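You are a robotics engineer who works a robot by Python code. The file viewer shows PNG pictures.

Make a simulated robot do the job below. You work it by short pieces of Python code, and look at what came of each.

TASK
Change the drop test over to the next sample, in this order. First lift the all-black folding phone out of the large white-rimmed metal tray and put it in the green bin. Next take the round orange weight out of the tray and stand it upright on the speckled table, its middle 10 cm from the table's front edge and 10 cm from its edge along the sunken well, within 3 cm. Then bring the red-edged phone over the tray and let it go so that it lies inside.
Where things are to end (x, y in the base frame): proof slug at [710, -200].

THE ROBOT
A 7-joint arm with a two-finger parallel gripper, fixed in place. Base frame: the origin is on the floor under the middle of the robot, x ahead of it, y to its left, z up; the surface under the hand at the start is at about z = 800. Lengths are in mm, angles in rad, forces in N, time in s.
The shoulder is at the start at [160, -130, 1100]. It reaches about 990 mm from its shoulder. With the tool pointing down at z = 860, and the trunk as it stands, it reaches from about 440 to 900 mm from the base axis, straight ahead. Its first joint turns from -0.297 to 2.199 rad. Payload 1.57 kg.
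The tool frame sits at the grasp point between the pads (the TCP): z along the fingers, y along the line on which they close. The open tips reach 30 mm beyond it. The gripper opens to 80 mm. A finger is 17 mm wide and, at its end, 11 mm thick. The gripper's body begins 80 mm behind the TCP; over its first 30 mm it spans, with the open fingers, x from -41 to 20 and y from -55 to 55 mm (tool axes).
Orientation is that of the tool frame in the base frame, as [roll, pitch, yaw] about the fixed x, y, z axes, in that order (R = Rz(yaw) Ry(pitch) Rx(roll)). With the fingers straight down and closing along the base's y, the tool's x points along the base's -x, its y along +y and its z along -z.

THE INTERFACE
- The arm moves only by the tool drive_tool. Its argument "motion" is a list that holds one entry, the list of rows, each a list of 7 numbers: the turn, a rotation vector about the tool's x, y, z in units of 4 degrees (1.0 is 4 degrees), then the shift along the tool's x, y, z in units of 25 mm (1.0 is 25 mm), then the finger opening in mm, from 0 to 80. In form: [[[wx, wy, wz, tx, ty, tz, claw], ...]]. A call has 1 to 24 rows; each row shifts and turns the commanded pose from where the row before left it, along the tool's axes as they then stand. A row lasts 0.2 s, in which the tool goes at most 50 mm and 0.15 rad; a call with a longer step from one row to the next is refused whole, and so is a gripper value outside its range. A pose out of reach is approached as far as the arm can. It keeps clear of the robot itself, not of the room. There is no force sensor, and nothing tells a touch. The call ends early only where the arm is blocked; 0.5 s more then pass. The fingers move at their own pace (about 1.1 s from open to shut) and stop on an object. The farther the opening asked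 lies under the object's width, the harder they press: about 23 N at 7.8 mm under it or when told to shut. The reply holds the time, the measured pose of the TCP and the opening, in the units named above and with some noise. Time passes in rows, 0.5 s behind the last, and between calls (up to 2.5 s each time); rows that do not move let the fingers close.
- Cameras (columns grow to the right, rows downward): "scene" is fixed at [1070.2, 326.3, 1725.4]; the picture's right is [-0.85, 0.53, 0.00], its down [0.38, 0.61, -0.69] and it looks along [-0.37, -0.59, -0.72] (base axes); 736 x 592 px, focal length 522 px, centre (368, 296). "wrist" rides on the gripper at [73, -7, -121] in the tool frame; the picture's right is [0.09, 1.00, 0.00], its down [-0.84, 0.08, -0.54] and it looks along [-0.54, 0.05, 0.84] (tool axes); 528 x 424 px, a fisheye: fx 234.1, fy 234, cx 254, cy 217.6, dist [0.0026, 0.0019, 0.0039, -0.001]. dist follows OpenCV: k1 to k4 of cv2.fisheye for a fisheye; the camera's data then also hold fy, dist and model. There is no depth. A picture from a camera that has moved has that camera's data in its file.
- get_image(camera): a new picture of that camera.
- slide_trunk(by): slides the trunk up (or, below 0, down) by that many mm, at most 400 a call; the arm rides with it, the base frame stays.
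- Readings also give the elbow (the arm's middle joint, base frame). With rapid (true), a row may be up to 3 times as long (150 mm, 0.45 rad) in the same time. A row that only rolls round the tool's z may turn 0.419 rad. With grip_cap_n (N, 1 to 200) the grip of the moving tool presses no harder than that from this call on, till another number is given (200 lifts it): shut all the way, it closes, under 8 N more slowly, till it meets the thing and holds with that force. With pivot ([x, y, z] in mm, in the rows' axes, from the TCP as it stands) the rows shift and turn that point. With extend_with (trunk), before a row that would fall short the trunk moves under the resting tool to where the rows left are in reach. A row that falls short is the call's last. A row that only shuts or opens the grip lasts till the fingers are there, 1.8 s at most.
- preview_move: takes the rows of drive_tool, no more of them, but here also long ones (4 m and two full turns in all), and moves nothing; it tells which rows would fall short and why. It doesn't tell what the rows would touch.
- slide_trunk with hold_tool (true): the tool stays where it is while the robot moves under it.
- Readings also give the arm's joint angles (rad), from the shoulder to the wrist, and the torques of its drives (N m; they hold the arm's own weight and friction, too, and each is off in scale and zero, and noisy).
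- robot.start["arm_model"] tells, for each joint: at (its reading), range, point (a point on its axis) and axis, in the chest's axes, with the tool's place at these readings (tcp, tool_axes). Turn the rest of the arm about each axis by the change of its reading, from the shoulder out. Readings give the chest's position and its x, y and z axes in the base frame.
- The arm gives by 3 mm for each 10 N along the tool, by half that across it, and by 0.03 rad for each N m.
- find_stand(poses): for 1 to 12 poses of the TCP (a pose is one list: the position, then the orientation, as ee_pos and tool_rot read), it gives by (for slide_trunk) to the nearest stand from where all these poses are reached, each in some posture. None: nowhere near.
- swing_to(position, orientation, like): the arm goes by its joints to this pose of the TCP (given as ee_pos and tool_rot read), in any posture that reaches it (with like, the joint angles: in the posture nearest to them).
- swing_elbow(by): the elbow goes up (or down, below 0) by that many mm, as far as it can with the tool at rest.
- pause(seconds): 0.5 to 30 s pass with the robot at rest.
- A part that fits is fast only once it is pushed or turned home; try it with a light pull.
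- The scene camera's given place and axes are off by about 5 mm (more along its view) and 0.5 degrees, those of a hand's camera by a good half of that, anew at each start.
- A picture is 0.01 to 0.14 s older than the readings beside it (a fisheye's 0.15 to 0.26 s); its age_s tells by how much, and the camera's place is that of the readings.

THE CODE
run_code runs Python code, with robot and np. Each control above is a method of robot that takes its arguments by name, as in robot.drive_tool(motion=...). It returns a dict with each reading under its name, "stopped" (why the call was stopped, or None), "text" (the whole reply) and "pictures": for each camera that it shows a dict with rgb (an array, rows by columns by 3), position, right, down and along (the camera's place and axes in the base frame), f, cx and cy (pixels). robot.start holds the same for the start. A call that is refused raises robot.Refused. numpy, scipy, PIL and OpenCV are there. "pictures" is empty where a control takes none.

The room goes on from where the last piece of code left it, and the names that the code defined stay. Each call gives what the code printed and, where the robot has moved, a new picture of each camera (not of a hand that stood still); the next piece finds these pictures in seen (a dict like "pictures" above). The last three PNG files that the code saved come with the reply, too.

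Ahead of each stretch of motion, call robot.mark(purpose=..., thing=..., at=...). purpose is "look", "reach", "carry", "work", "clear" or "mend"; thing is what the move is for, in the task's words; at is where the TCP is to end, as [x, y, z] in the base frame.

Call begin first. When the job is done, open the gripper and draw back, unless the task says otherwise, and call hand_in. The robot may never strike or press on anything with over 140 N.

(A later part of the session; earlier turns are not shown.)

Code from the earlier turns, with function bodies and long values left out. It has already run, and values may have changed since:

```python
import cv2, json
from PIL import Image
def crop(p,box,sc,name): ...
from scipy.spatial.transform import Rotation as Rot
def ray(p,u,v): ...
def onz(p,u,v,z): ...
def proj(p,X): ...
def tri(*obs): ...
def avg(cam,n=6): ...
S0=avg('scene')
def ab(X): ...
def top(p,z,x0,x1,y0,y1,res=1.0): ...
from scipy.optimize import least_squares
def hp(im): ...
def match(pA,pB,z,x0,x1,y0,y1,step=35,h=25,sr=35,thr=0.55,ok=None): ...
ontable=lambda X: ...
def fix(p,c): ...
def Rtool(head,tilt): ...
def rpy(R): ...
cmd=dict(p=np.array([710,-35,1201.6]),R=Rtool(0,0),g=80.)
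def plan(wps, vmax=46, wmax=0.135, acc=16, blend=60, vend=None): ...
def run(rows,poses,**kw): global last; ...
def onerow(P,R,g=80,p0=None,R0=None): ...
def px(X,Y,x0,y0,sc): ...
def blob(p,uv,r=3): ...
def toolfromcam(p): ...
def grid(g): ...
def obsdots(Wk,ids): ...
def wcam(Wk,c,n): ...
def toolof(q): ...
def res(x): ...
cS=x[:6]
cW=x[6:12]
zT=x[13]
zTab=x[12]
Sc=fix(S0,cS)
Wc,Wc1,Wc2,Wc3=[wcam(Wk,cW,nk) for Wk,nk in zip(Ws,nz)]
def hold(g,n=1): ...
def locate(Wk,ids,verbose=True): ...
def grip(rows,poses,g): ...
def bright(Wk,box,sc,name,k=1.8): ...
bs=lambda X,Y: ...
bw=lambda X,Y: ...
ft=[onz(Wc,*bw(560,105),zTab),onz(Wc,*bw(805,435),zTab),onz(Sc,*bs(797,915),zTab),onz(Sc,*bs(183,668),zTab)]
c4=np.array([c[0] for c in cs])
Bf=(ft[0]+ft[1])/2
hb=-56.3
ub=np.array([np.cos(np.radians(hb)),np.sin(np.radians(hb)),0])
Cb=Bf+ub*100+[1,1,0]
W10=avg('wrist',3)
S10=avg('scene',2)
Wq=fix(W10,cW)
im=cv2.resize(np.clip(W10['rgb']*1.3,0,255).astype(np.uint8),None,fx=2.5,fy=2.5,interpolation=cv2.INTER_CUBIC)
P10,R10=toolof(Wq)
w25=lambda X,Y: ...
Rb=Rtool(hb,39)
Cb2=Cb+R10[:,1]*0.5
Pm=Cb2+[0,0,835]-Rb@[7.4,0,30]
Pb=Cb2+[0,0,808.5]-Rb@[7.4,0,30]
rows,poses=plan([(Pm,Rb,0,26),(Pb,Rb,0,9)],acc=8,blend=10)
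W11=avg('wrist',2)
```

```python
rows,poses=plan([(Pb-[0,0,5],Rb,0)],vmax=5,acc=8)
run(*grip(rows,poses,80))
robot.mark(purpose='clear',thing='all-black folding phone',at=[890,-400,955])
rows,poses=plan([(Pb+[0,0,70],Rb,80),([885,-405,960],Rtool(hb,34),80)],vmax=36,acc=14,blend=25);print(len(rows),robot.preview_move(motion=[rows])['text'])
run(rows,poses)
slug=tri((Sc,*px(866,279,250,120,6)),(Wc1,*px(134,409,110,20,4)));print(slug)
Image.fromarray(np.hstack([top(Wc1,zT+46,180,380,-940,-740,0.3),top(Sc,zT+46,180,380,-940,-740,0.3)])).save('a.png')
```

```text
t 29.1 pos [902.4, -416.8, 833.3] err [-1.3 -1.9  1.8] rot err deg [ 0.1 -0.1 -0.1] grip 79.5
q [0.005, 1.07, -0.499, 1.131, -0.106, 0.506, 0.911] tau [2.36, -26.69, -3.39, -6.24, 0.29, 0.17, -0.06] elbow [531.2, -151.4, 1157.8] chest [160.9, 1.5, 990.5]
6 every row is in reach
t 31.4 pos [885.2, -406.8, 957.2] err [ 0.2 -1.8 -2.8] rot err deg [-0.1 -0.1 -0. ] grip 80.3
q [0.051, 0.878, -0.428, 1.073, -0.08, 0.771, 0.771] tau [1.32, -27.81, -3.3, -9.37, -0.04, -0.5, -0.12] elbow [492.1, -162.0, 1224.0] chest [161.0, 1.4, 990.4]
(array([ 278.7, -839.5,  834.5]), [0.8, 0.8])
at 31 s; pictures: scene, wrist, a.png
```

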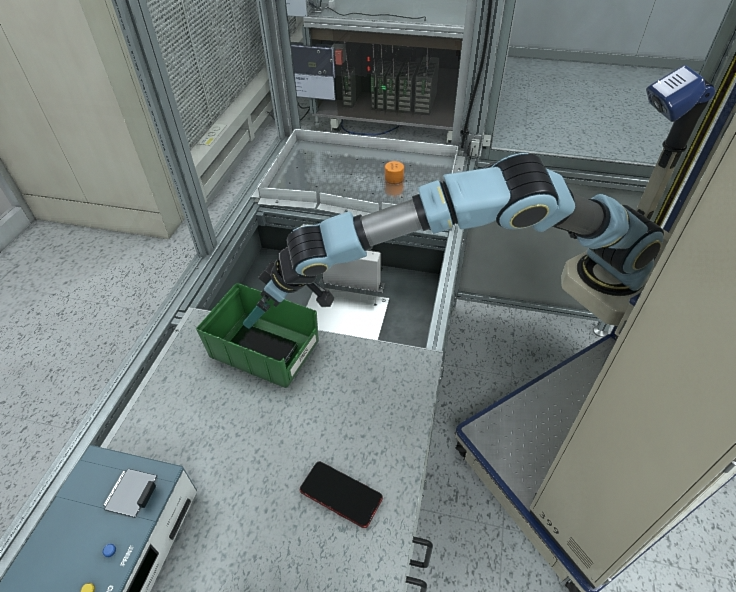

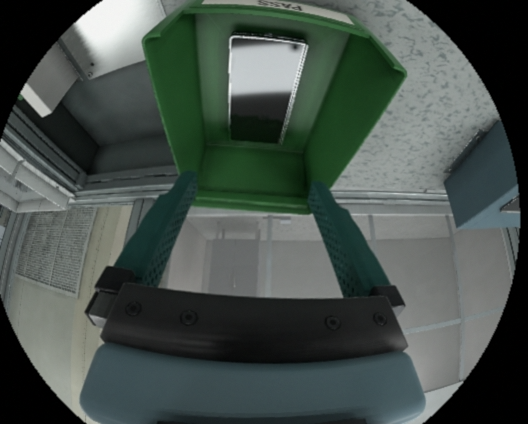

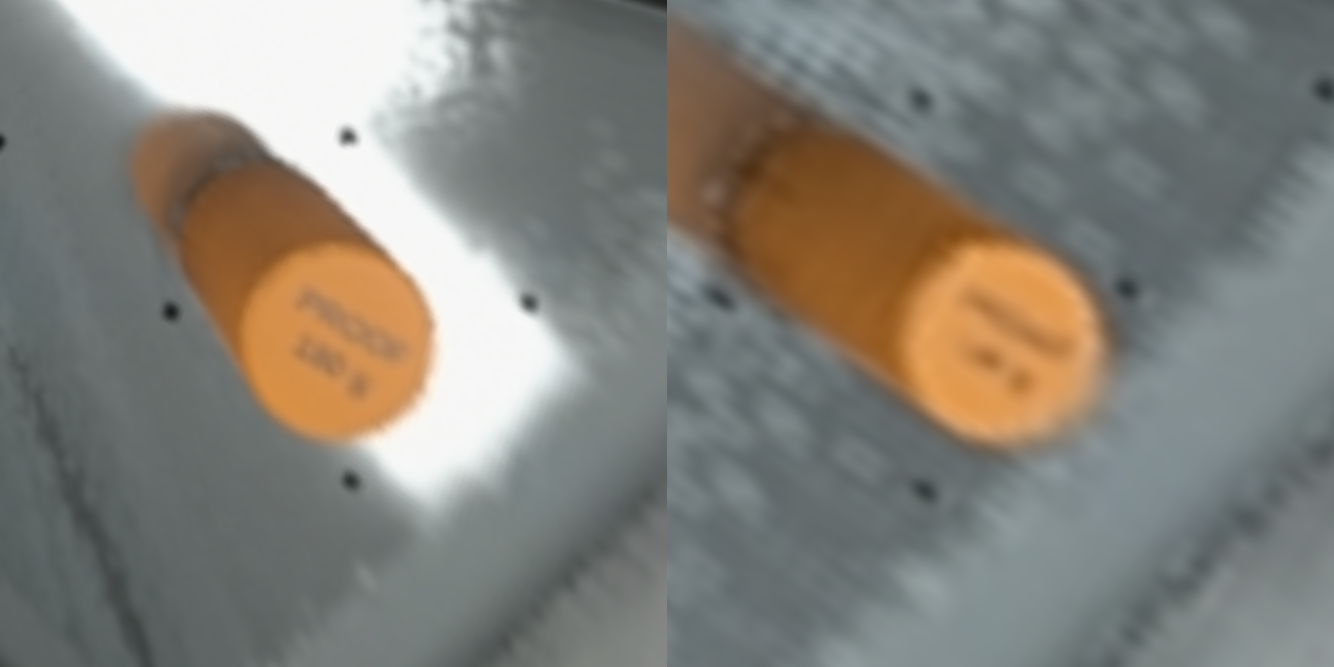

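```python
Rs=Rtool(-61.5,0);Ps=np.array([279,-840.3,827.])
rows,poses=plan([([720,-510,960],Rtool(-58,24),80),([330,-800,935],Rtool(-61,2),80),(Ps+[0,0,70],Rs,80)],blend=50);print(len(rows),robot.preview_move(motion=[rows])['text'])
robot.mark(purpose='reach',thing='round orange weight',at=Ps.tolist())
run(rows,poses)
W12=avg('wrist',3);Wq=fix(W12,cW);P12,R12=toolof(Wq)
def orange(im):
    h=cv2.cvtColor(im,cv2.COLOR_RGB2HSV);return (h[...,0]>5)&(h[...,0]<22)&(h[...,1]>110)
T=top(Wq,zT+46,200,360,-920,-760,0.2)
cv2.circle(T,(int((-760-P12[1])/.2),int((360-P12[0])/.2)),150,(0,0,255),1)
Image.fromarray(T).save('a.png');print(P12)
```

```text
19 every row is in reach
t 36.0 pos [277.8, -839.3, 896.1] err [-1.2  1.  -0.9] rot err deg [-0.3 -0.1 -0.2] grip 80.3
q [1.335, 1.025, -0.197, 0.798, 0.176, 1.333, -0.408] tau [0.74, -30.74, -1.45, -8.65, 0.23, -0.2, -0.12] elbow [239.9, -484.4, 1166.3] chest [160.0, -0.2, 990.7]
[ 276.7 -840.1  896. ]
at 36 s; pictures: scene, wrist, a.png
```

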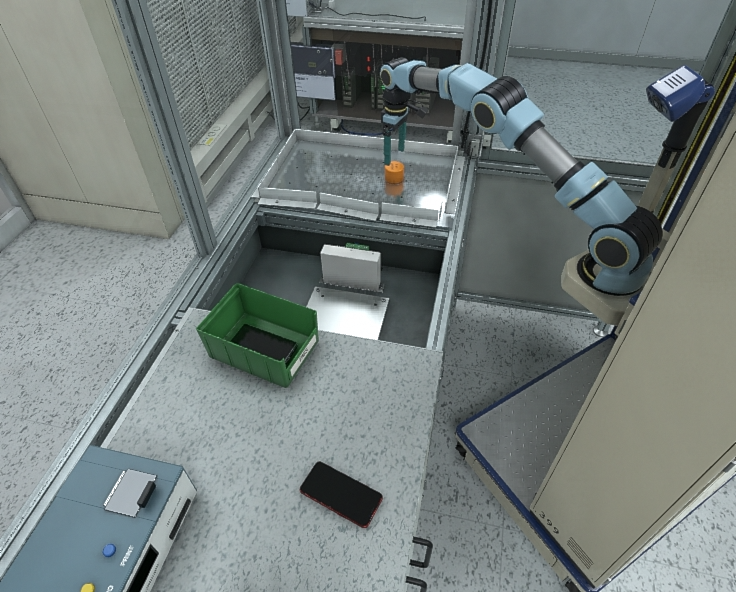

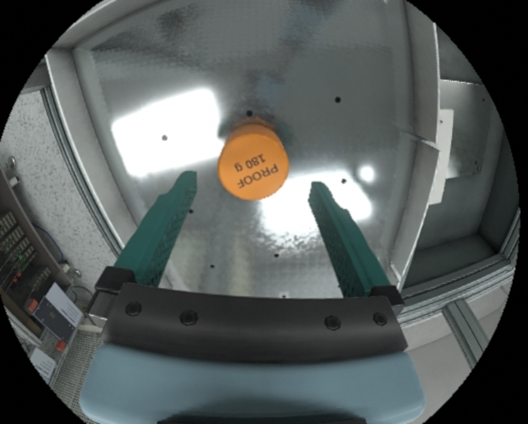

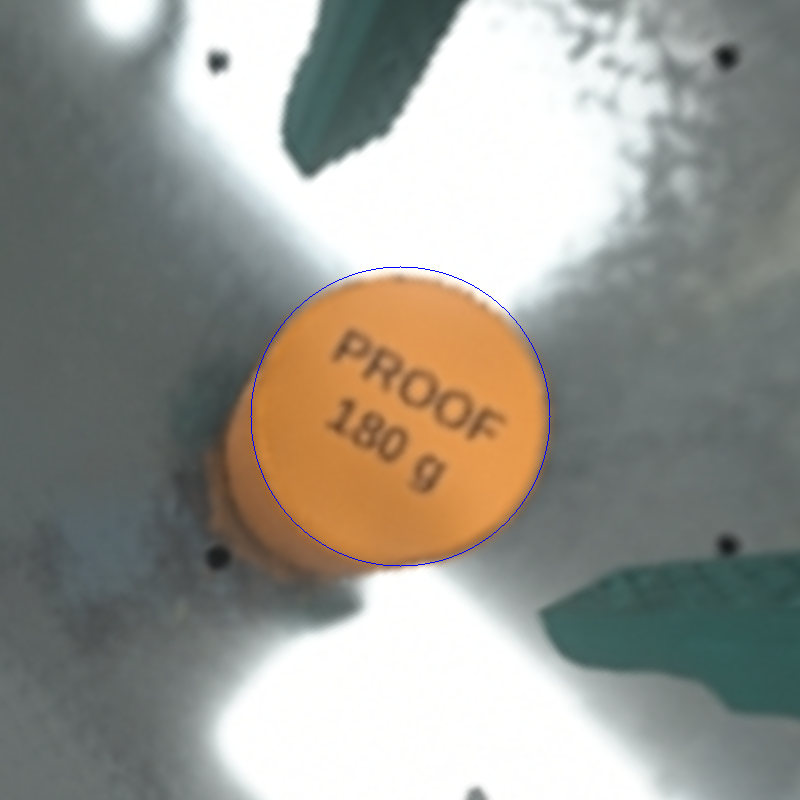

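```python
rows,poses=plan([(Ps,Rs,80)],vmax=24,acc=10)
run(*grip(rows,poses,0))
Ttab=top(Wc,zTab,520,900,-450,50,0.5);Ts=top(Sc,zTab,520,900,-450,50,0.5)
def P2(X): return (int(round((50-X[1])/.5)),int(round((900-X[0])/.5)))
for T in(Ttab,Ts): cv2.circle(T,P2([710,-200]),200,(255,0,0),1)
Image.fromarray(np.vstack([Ttab,Ts])).save('a.png')
```

```text
t 39.1 pos [279.5, -842.8, 826.2] err [ 0.5 -2.5 -0.8] rot err deg [-0.3  0.  -0.2] grip 59.4
q [1.333, 1.091, -0.187, 0.853, 0.182, 1.211, -0.414] tau [2.22, -30.47, -1.83, -8.46, 0.06, -0.23, -0.15] elbow [238.5, -497.4, 1143.8] chest [160.0, -0.1, 990.7]
at 39 s; pictures: scene, wrist, a.png
```

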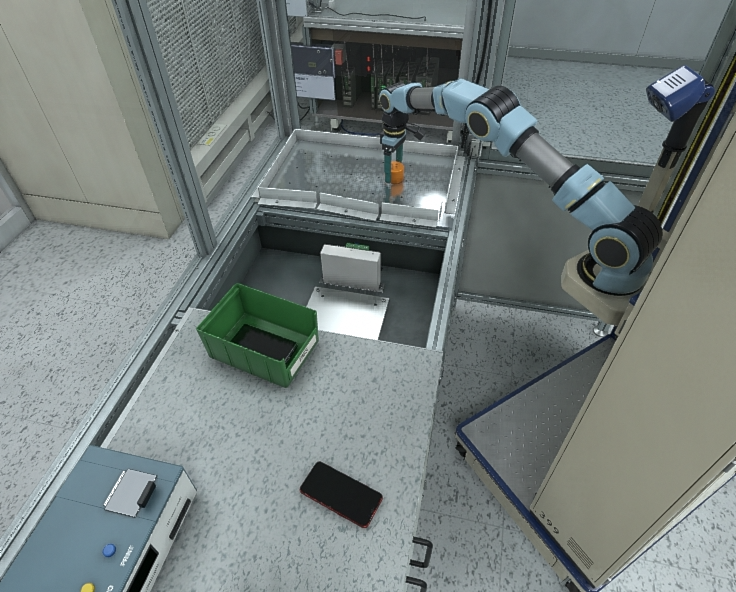

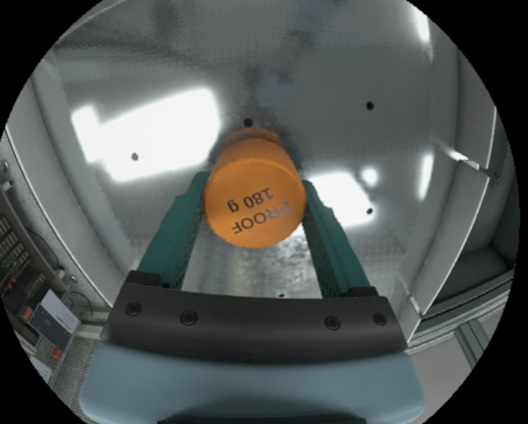

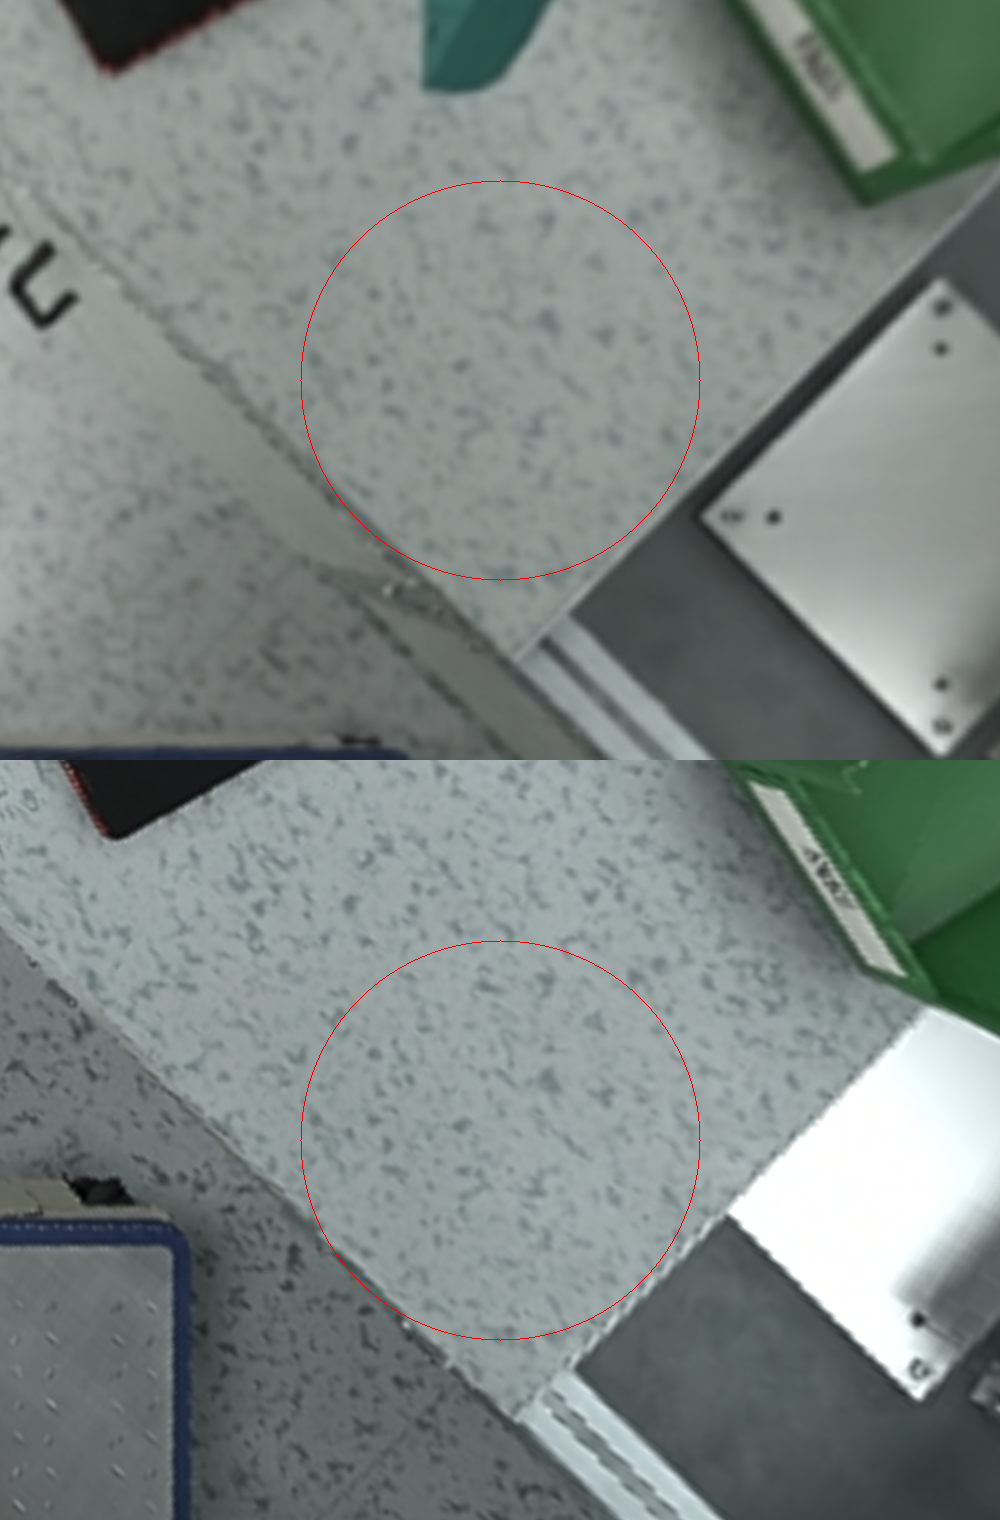

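```python
Pp=np.array([711,-202,836.5])
rows,poses=plan([(Ps+[0,0,80],Rs,0,36),(Pp+[0,0,65],Rs,0,46),(Pp+[0,0,14],Rs,0,28),(Pp,Rs,0,8)],vmax=46,acc=16,blend=35);print(len(rows))
print(robot.preview_move(motion=[rows[:24]])['text'],[round(np.linalg.norm(r_[3:6])*25) for r_ in rows],poses[23][0])
```

```text
25
every row is in reach [13, 27, 29, 31, 44, 44, 44, 44, 44, 44, 44, 44, 44, 44, 44, 44, 44, 44, 44, 43, 24, 21, 17, 8, 7] [ 711. -202.  844.]
at 39 s; pictures: scene, wrist
```

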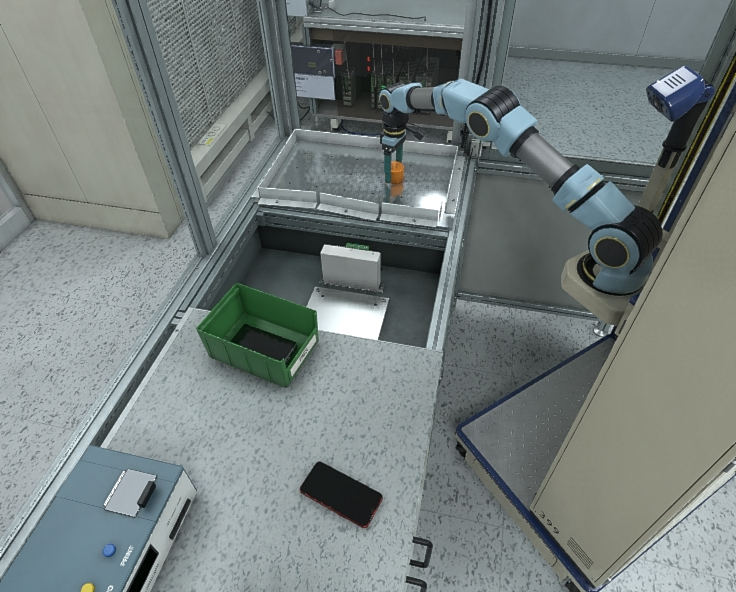

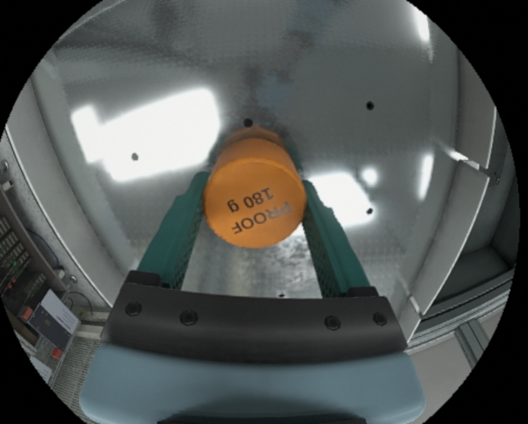

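```python
robot.mark(purpose='carry',thing='round orange weight',at=Pp.tolist())
run(rows[:24],poses[:24])
W13=avg('wrist',4)
def loctable(Wk,box,ref,h=22,step=16):
    Wq=fix(Wk,cW)
    def ok(X):
        uv=proj(Wq,X)[0]
        return ontable(X) and np.hypot(uv[0]-254,uv[1]-217)<250 and 15<uv[1]<285
    M=match(ref,Wq,zTab,*box,step=step,h=h,sr=10,thr=0.8,ok=ok)
    XA=np.array([m[0] for m in M]);UV=np.array([m[4] for m in M])
    g=least_squares(lambda n:np.r_[((proj(wcam(Wk,cW,n),XA)-UV)/0.4).ravel(),n/[2,2,3,.2,.2,.2]],np.zeros(6),loss='soft_l1')
    print(len(M),'matches',np.round(g.x,2).tolist(),'cost',round(g.cost,1));return wcam(Wk,cW,g.x)
Wc13=loctable(W13,(540,950,-420,30),Sc);P13,R13=toolof(Wc13);print(P13,cmd['p'],'TCP over table',P13[2]-zTab)
```

```text
t 44.8 pos [709.4, -203.5, 843.6] err [-1.6 -1.5 -0.4] rot err deg [-0.3  0.  -0.2] grip 59.4
q [0.077, 0.639, -0.079, 1.709, 0.07, 0.794, 0.881] tau [1.31, -24.26, -0.49, -8.2, 0.28, -0.04, -0.16] elbow [428.3, -156.8, 1291.7] chest [160.5, -0.3, 990.5]
64 matches [-0.47, -0.08, -0.54, -0.05, 0.14, 0.04] cost 4.8
[ 708.7 -203.5  843.5] [ 711. -202.  844.] TCP over table 45.945308466885876
at 45 s; pictures: scene, wrist
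```

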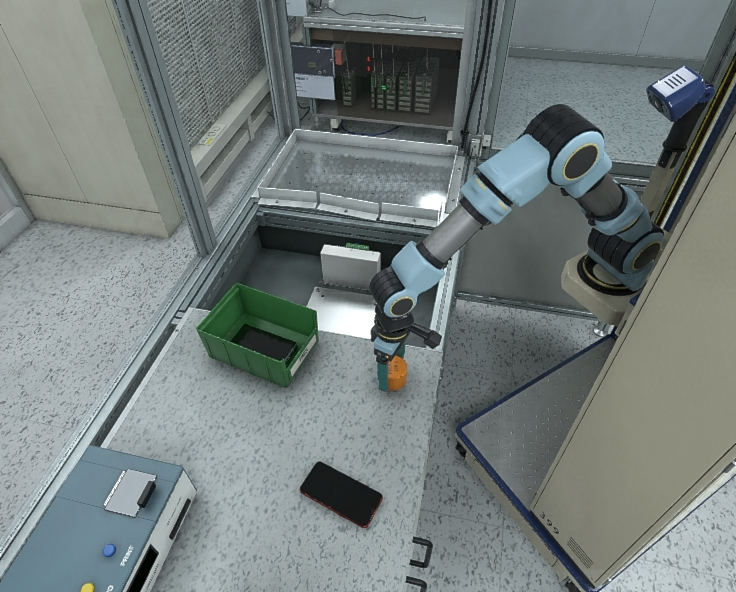

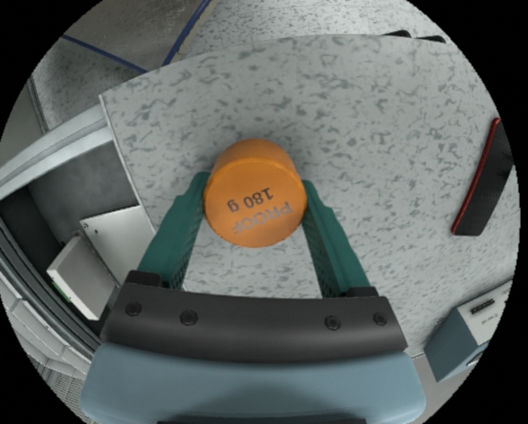

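```python
Pp=cmd['p']+[0,0,-8.4]
rows,poses=plan([(Pp,Rs,0)],vmax=6,acc=8)
run(*grip(rows,poses,80))
def rect(p,z,box,res=0.25,thr=60,name=None):
    T=top(p,z,*box,res);f_=T.astype(int);m=((f_.max(2)<thr)&(f_[...,0]-f_[...,1]<10)&(f_[...,1]-f_[...,0]<14)).astype(np.uint8)
    m=cv2.morphologyEx(m,cv2.MORPH_OPEN,np.ones((7,7),np.uint8))
    c=max(cv2.findContours(m,cv2.RETR_EXTERNAL,cv2.CHAIN_APPROX_NONE)[0],key=cv2.contourArea);(j,i),(w,h),a=cv2.minAreaRect(c)
    bp=cv2.boxPoints(((j,i),(w,h),a));X=np.c_[box[1]-bp[:,1]*res,box[3]-bp[:,0]*res];e=X[1]-X[0];e2=X[2]-X[1]
    if np.linalg.norm(e2)>np.linalg.norm(e): e=e2
    if e[1]>0: e=-e
    cv2.polylines(T,[bp.round().astype(int)],True,(0,255,0),1)
    print(z,'centre',X.mean(0),'size',round(max(w,h)*res,1),round(min(w,h)*res,1),'head',round(np.degrees(np.arctan2(e[1],e[0])),1));return T
bx=(830,1000,-150,40)
Image.fromarray(np.hstack([rect(Sc,zTab+8,bx,thr=90),rect(Wc,zTab+8,bx,thr=90)])).save('a.png')
bright(W13,(430,100,528,250),8,'b.png',1.3)
```

```text
t 45.9 pos [709.9, -204.3, 834.7] err [-1.1 -2.3 -0.9] rot err deg [-0.3  0.  -0.2] grip 79.9
q [0.079, 0.651, -0.079, 1.712, 0.07, 0.778, 0.881] tau [0.92, -22.68, -0.57, -7.43, 0.28, -0.04, -0.13] elbow [431.4, -155.8, 1287.6] chest [160.5, -0.3, 990.6]
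805.5472252270146 centre [920.8 -47.4] size 142.2 65.2 head -60.9
805.5472252270146 centre [921.8 -47.1] size 142.3 65.9 head -60.8
at 46 s; pictures: scene, wrist, a.png, b.png
```

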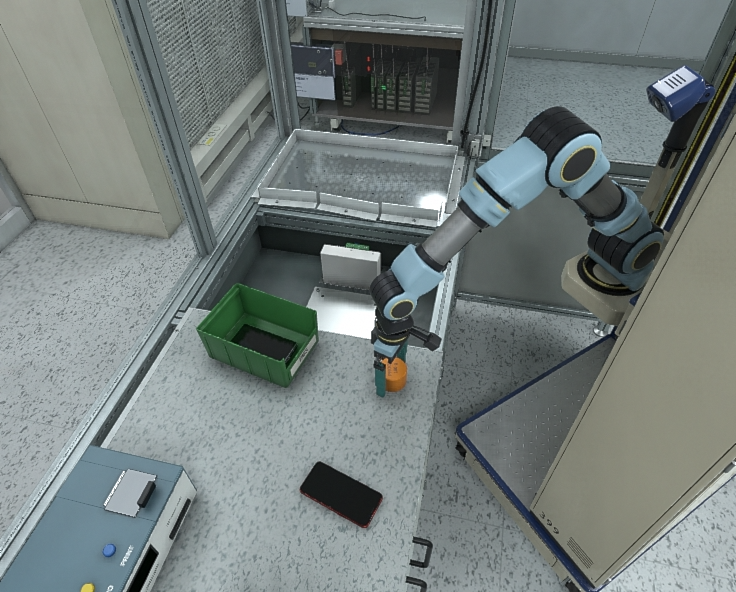

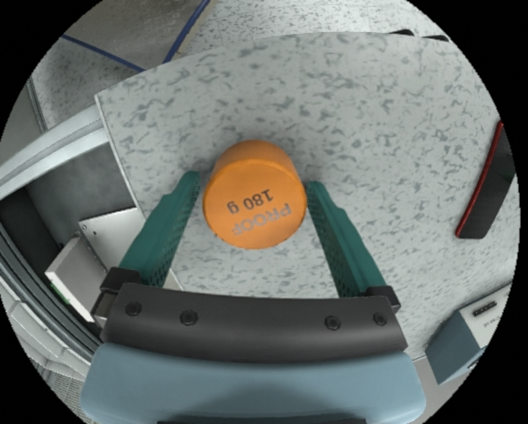

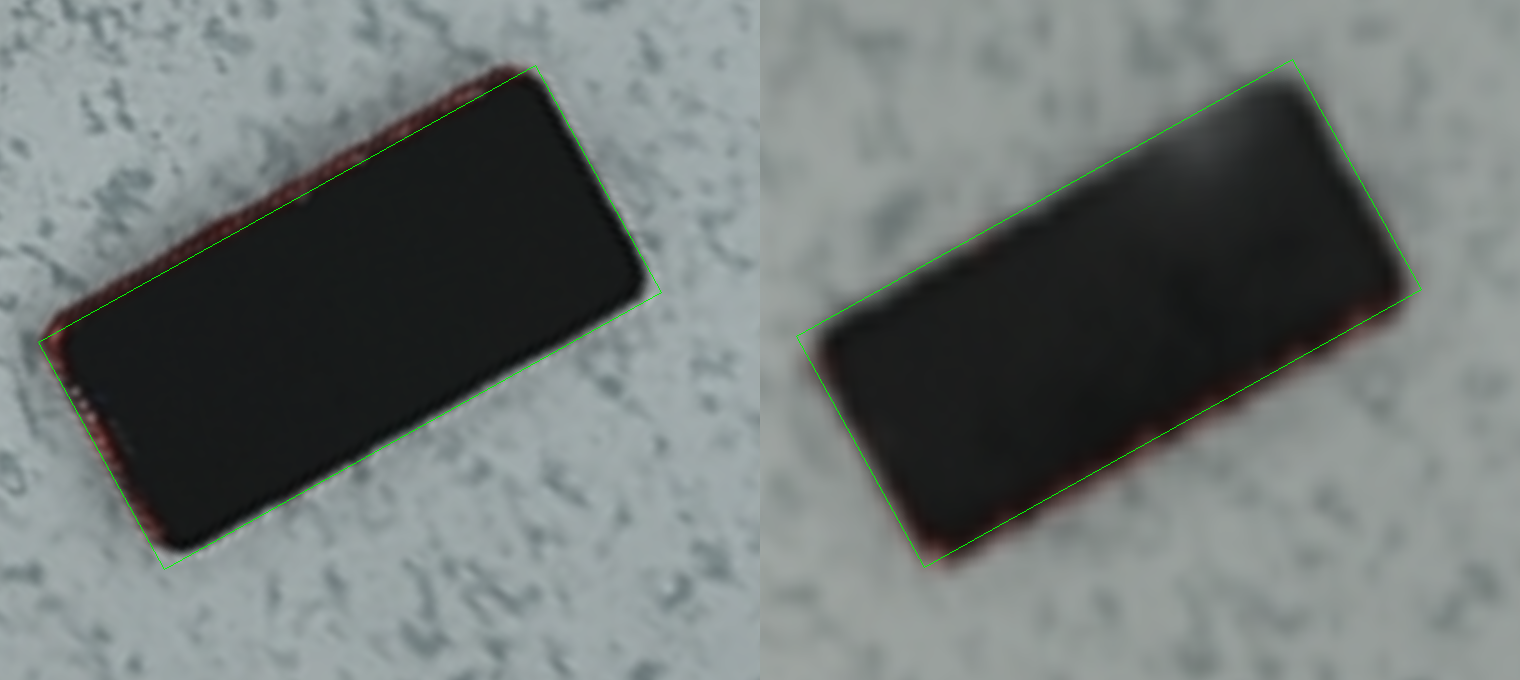

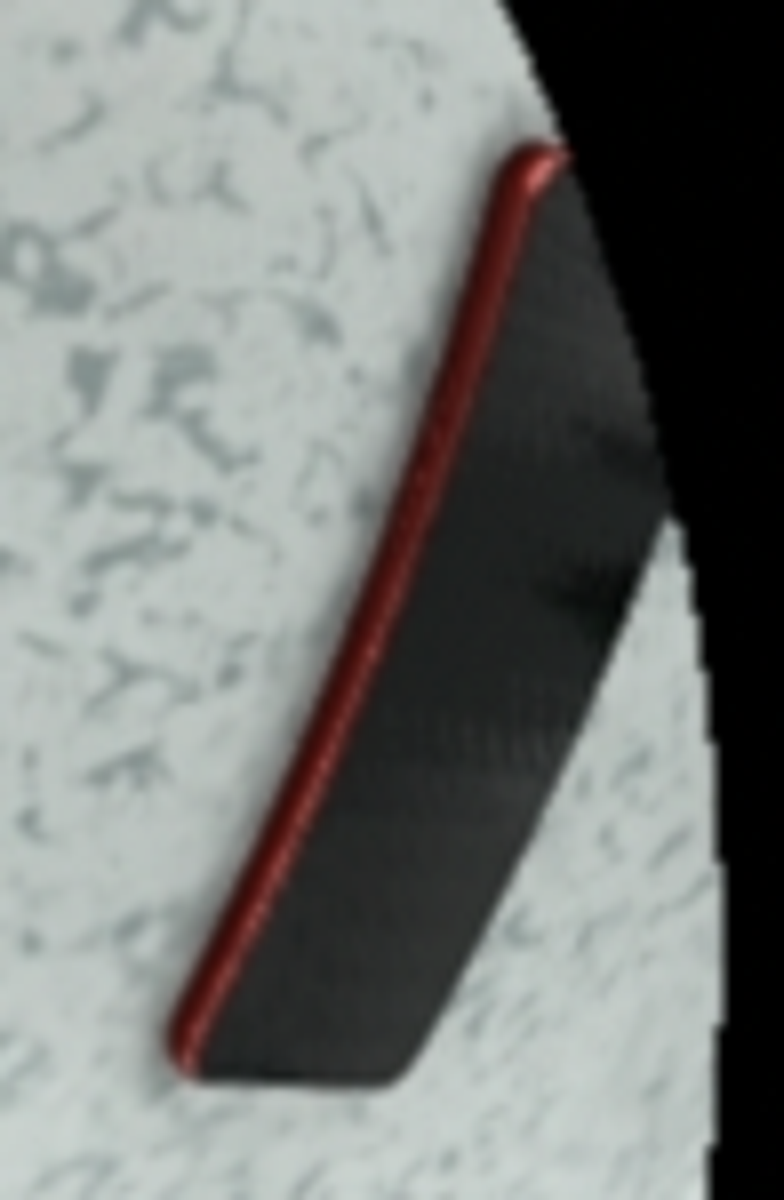

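```python
hr=-60.9;Rr=Rtool(hr,12);Pr=np.array([923,-45.8,zTab+0.5+2.5])-30*Rr[:,2];print(Pr)
rows,poses=plan([(Pp+[0,0,66],Rs,80,34),(Pr+[-25,-10,60],Rr,80),(Pr+[0,0,38],Rr,80,26)],acc=14,blend=22);print(len(rows))
pv=robot.preview_move(motion=[rows+[onerow(Pr,Rr,80,poses[-1][0],poses[-1][1])]])['text'];print(pv)
if pv.startswith('every'):
    robot.mark(purpose='reach',thing='red-edged phone',at=Pr.round().tolist())
    run(rows,poses)
    W14=avg('wrist',4);Wc14=loctable(W14,(720,1150,-280,120),Sc);P14,R14=toolof(Wc14);print(P14,cmd['p'],np.degrees(Rot.from_matrix(cmd['R'].T@R14).as_rotvec()))
    Image.fromarray(rect(Wc14,zTab+8,bx,thr=90)).save('a.png')
```

```text
[920.  -40.3 829.9]
11
every row is in reach
t 48.7 pos [919.2, -43.8, 868.5] err [-0.8 -3.5  0.6] rot err deg [0.  0.3 0.3] grip 79.9
q [-0.15, 1.187, 0.084, 0.536, -0.278, 1.36, 1.295] tau [0.5, -32.27, 0.1, -9.53, 0.1, -0.09, -0.16] elbow [542.7, -68.3, 1105.3] chest [160.3, 0.8, 990.1]
98 matches [0.0, 0.26, 0.52, -0.11, -0.06, -0.01] cost 8.0
[918.1 -42.8 869.4] [920.  -40.3 867.9] [ 0.  -0.   0.2]
805.5472252270146 centre [911.5 -28.3] size 93.6 67.7 head -60.8
at 49 s; pictures: scene, wrist, a.png
```

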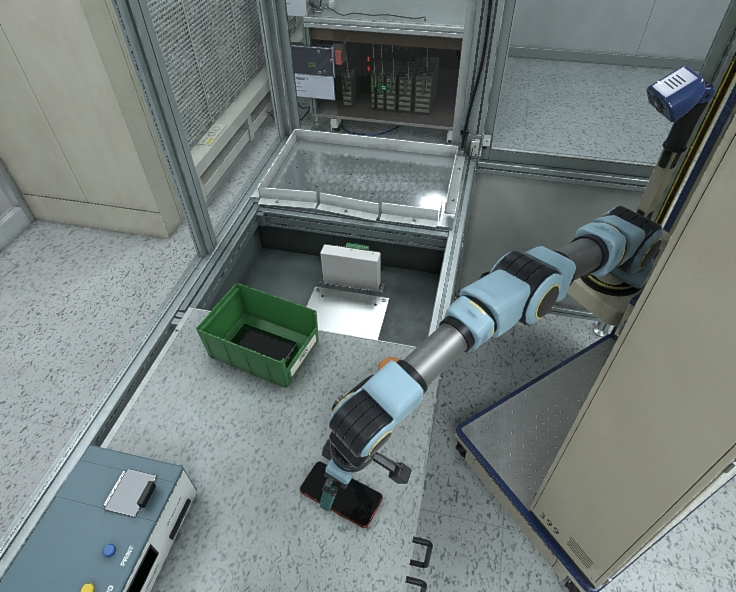

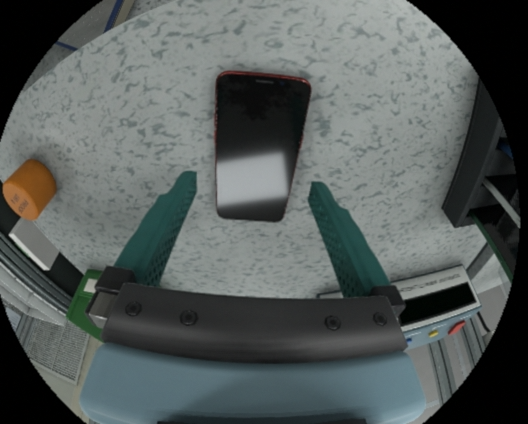

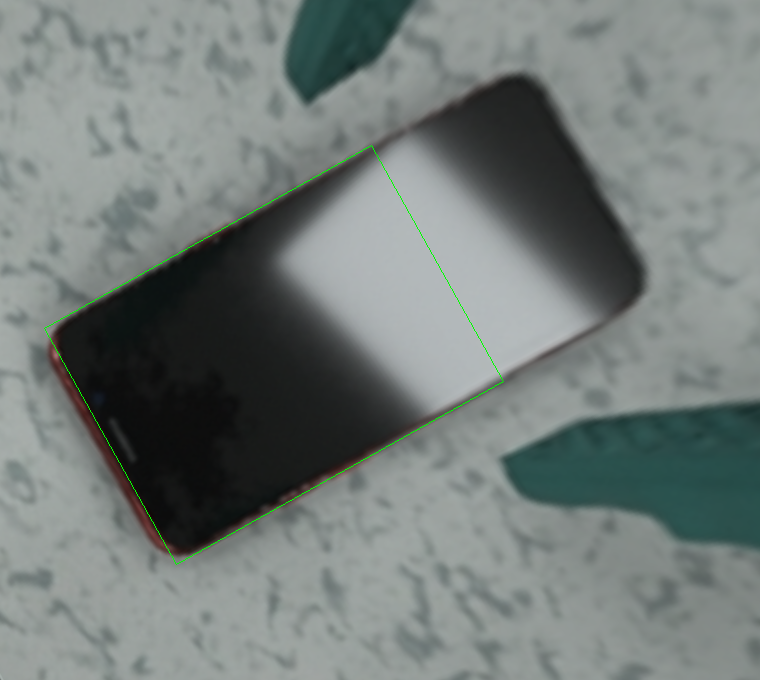

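```python
dr=np.array([np.cos(np.radians(hr)),np.sin(np.radians(hr)),0])
Pr=cmd['p']+Rr[:,1]*1.1+dr*0.5+[0,0,-39.8]
rows,poses=plan([(Pr,Rr,80)],vmax=13,acc=5);print(len(rows))
run(*grip(rows,poses,0))
W15=avg('wrist',3);Wc15=loctable(W15,(720,1150,-280,120),Sc);P15,R15=toolof(Wc15);print(P15,'tip centre over table',(P15+R15@[0,0,30])[2]-zTab)
bright(W15,(160,70,360,270),6,'a.png',1.4)
```

```text
6
t 51.2 pos [920.7, -42.6, 830.6] err [-0.5 -2.3  2.5] rot err deg [-0.  -0.1  0.1] grip 67.6
q [-0.154, 1.22, 0.073, 0.572, -0.281, 1.29, 1.312] tau [1.39, -27.15, -0.33, -6.93, -0.02, -0.3, -0.05] elbow [545.9, -68.1, 1093.0] chest [160.0, 0.9, 990.2]
75 matches [0.4, 0.54, -1.29, -0.11, 0.01, 0.02] cost 10.9
[920.1 -41.  830.9] tip centre over table 4.032596436269955
at 51 s; pictures: scene, wrist, a.png
```

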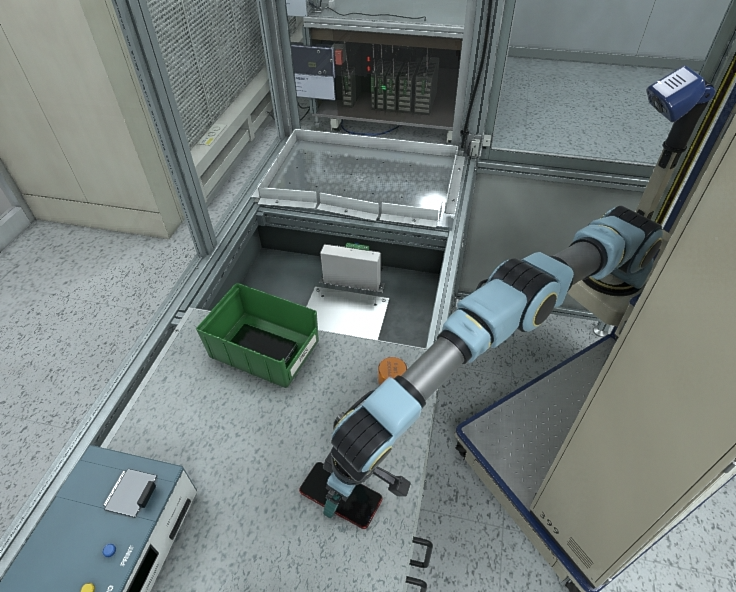

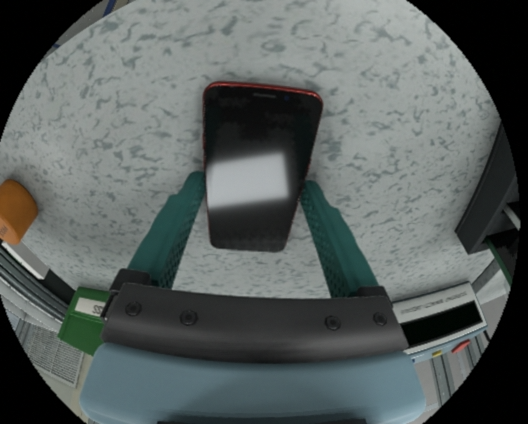

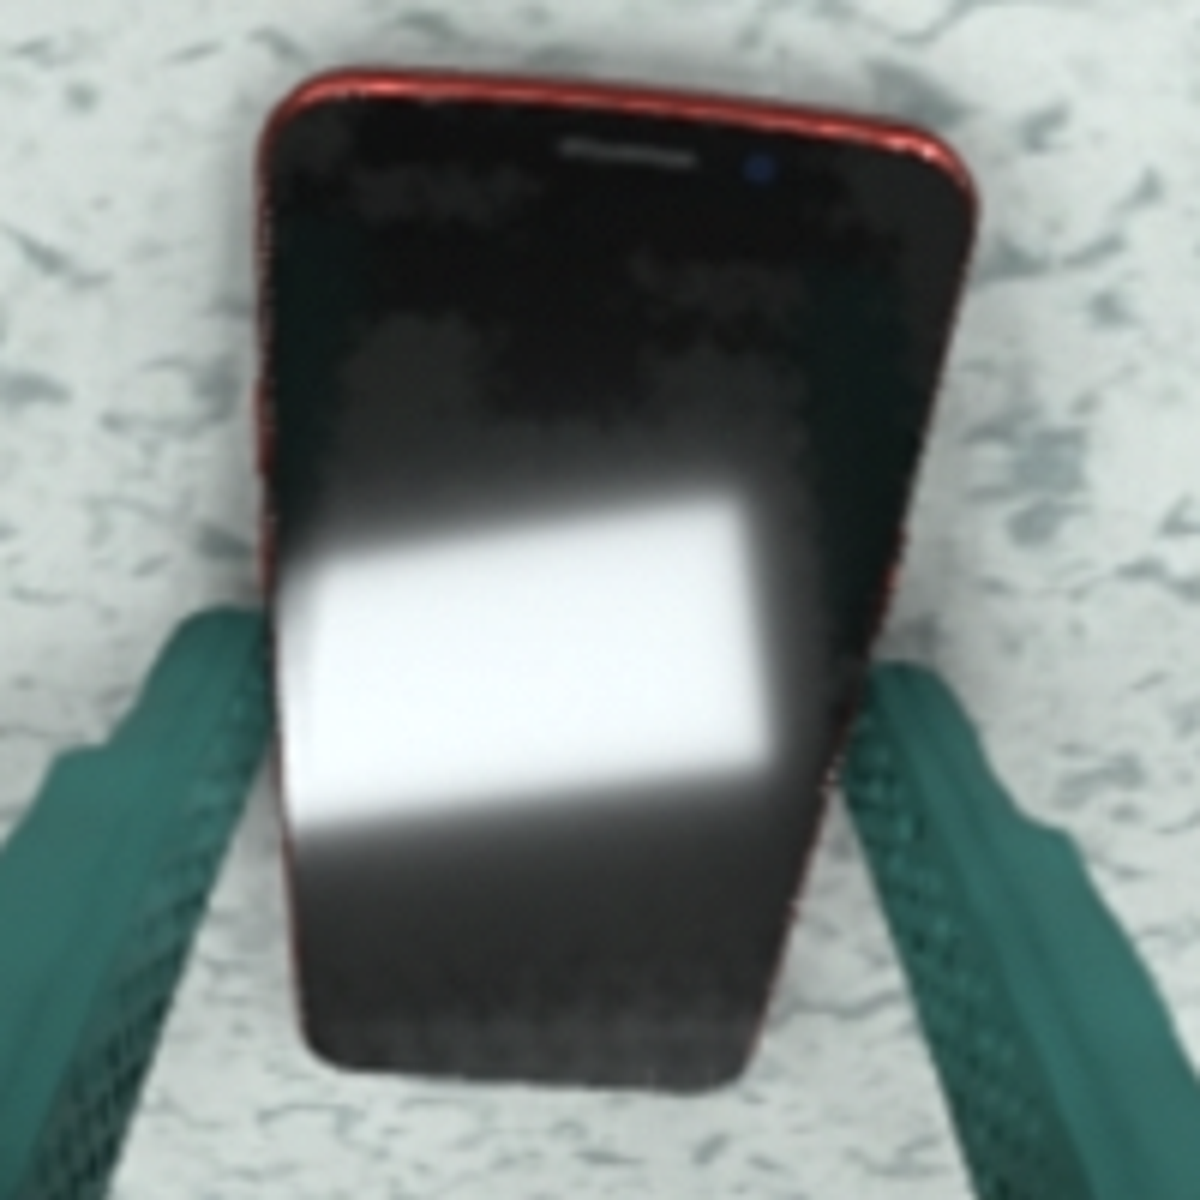

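```python
robot.mark(purpose='carry',thing='red-edged phone',at=[345,-870,826])
rows,poses=plan([(Pr+[0,0,32],Rr,0)],vmax=9,acc=3);print(len(rows))
run(rows,poses)
W16=avg('wrist',3);bright(W16,(160,70,360,270),6,'a.png',1.4)
```

```text
6
t 52.9 pos [919.6, -40.5, 861.2] err [-1.6 -0.2  1.1] rot err deg [-0.  -0.1  0.1] grip 67.6
q [-0.157, 1.203, 0.073, 0.529, -0.276, 1.351, 1.299] tau [0.81, -32.85, 0.16, -10.05, 0.01, -0.14, -0.19] elbow [548.2, -67.6, 1098.4] chest [160.3, 0.8, 990.1]
at 53 s; pictures: scene, wrist, a.png
```

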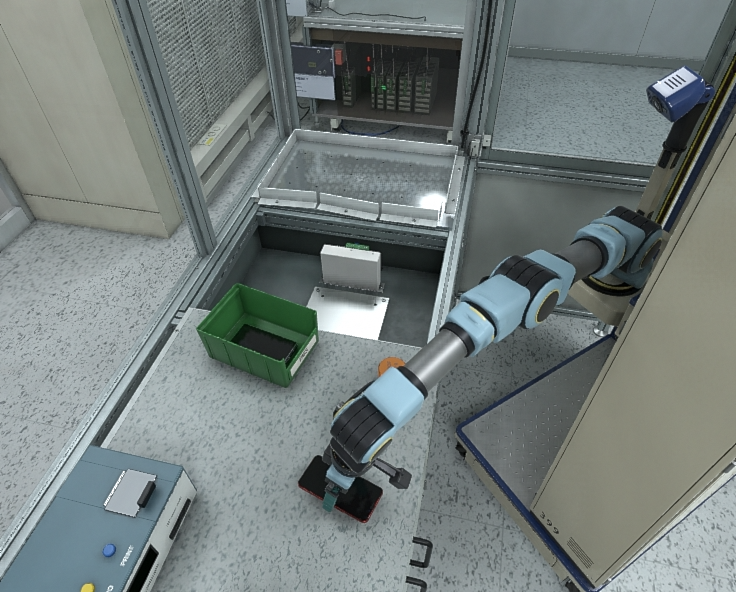

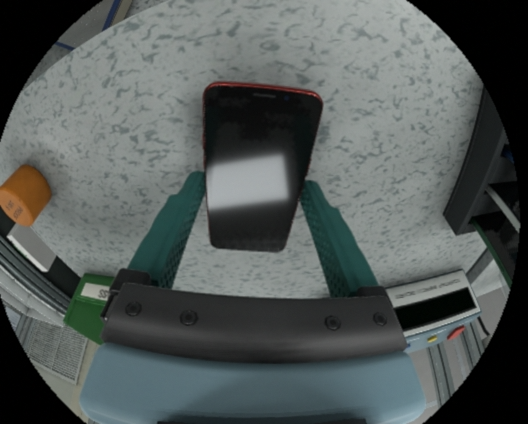

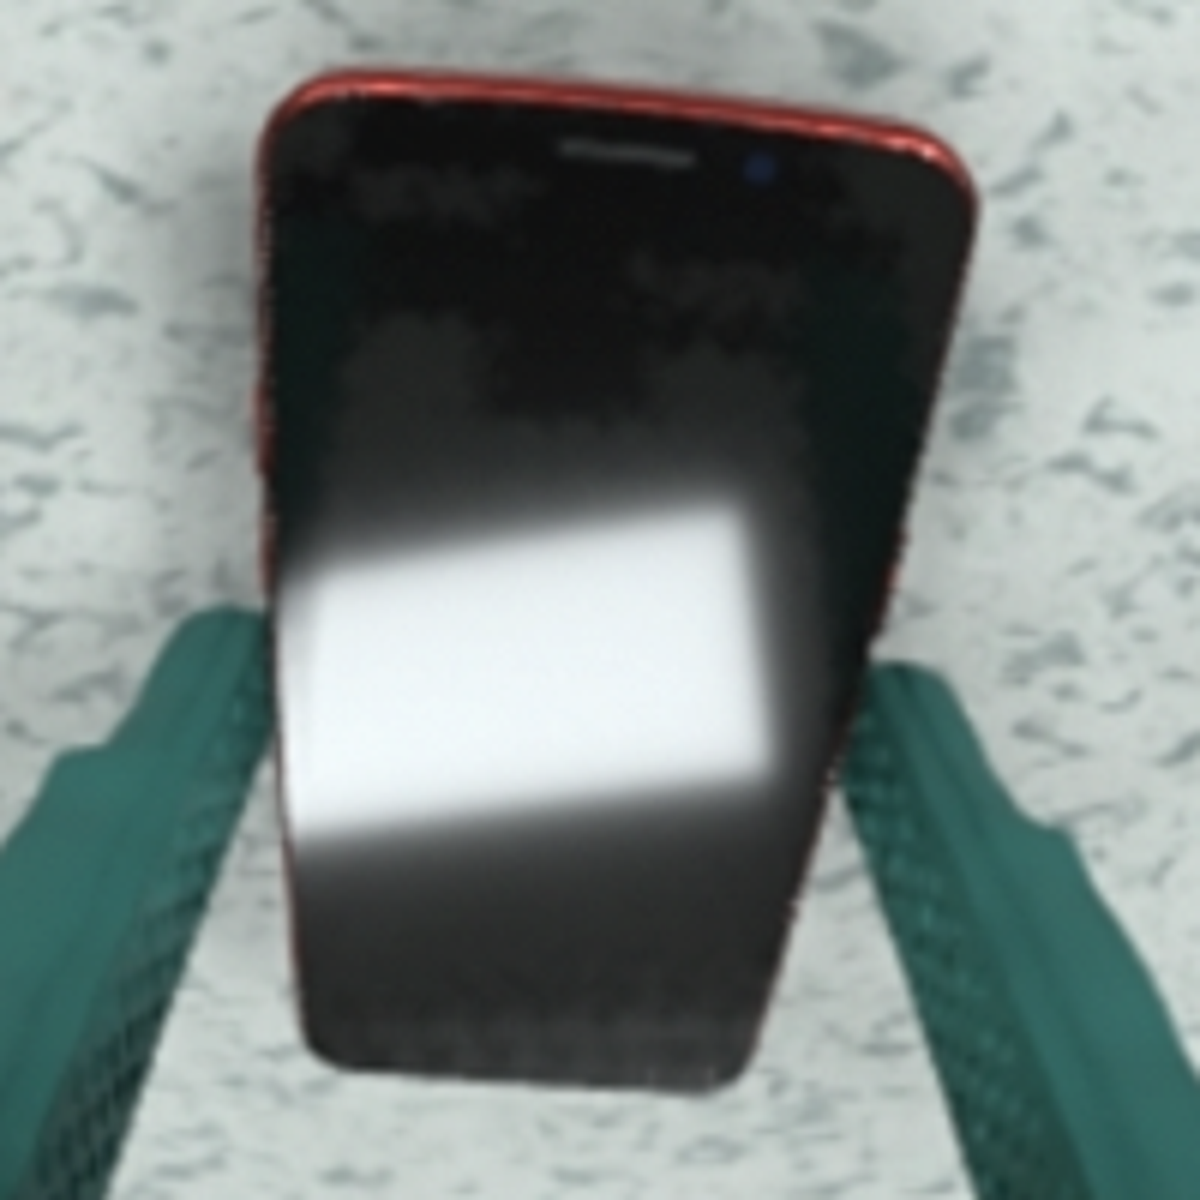

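```python
Pt=np.array([350,-865,823.5])
rows,poses=plan([([850,-110,935],Rr,0),([650,-390,958],Rr,0),([368,-836,900],Rr,0)],vmax=48,acc=13,blend=50);print(len(rows),[round(np.linalg.norm(r_[3:6])*25) for r_ in rows])
pv=robot.preview_move(motion=[rows[:24]])['text'];print(pv)
if pv.startswith('every') and len(rows)<=24:
    robot.mark(purpose='carry',thing='red-edged phone',at=Pt.tolist())
    run(rows,poses)
```

```text
24 [11, 24, 36, 46, 46, 48, 48, 48, 48, 48, 48, 48, 48, 48, 48, 48, 48, 48, 48, 48, 47, 37, 24, 11]
every row is in reach
t 58.8 pos [367.4, -833.7, 897.4] err [-0.6  2.3 -2.6] rot err deg [-0.  -0.1  0.1] grip 67.6
q [1.347, 0.901, 0.101, 1.035, -0.038, 1.002, -0.211] tau [0.82, -30.13, 0.68, -9.81, 0.22, -0.37, -0.09] elbow [240.5, -463.8, 1211.1] chest [160.2, -0.2, 989.2]
at 59 s; pictures: scene, wrist
```

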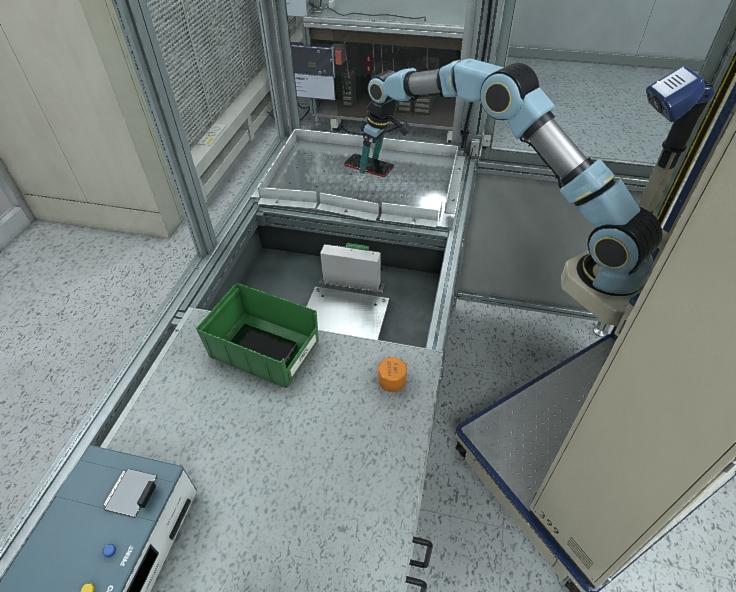

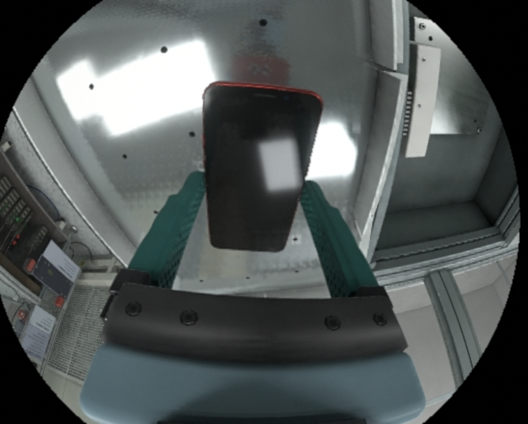

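```python
Pt=np.array([348,-870,824.5])
rows,poses=plan([(Pt+[0,0,22],Rr,0,26),(Pt,Rr,0,10)],acc=10,blend=15);print(len(rows))
robot.mark(purpose='carry',thing='red-edged phone',at=Pt.tolist())
run(*grip(rows,poses,80))
Pe=np.array([375,-770,990.])
rows,poses=plan([(Pt+[0,0,60],Rr,80),(Pe,Rr,80)],vmax=42,acc=14,blend=30)
robot.mark(purpose='clear',thing='red-edged phone',at=Pe.tolist())
run(rows,poses)
Sf=avg('scene',4);Sfc=fix(Sf,cS)
A=top(Sfc,zTab+46,600,820,-320,-90,0.4);m=orange(A)
cv2.drawMarker(A,(int((-90+200)/.4),int((820-710)/.4)),(0,0,255),cv2.MARKER_CROSS,20,1);cv2.circle(A,(int((-90+200)/.4),int((820-710)/.4)),75,(0,0,255),1)
Image.fromarray(A).save('a.png')
Image.fromarray(np.hstack([S0['rgb'],Sf['rgb']])).save('b.png')
crop(Sf,(170,110,480,410),4,'c.png')
```

```text
7
t 60.9 pos [347.4, -869.8, 824.1] err [-0.6  0.2 -0.4] rot err deg [-0.  -0.1  0.1] grip 80.1
q [1.379, 1.075, 0.098, 0.895, -0.035, 0.97, -0.258] tau [1.17, -30.92, 0.67, -8.78, 0.29, -0.3, -0.12] elbow [231.7, -493.8, 1150.0] chest [160.2, -0.2, 989.2]
t 63.7 pos [374.9, -770.7, 988.3] err [-0.1 -0.7 -1.7] rot err deg [-0.  -0.   0.1] grip 80.1
q [1.316, 0.661, 0.094, 1.234, -0.023, 1.04, -0.173] tau [1.08, -25.11, 0.43, -8.93, 0.27, -0.35, -0.12] elbow [236.0, -396.8, 1282.3] chest [160.2, 0.0, 989.2]
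at 64 s; pictures: scene, wrist, a.png, b.png, c.png
```

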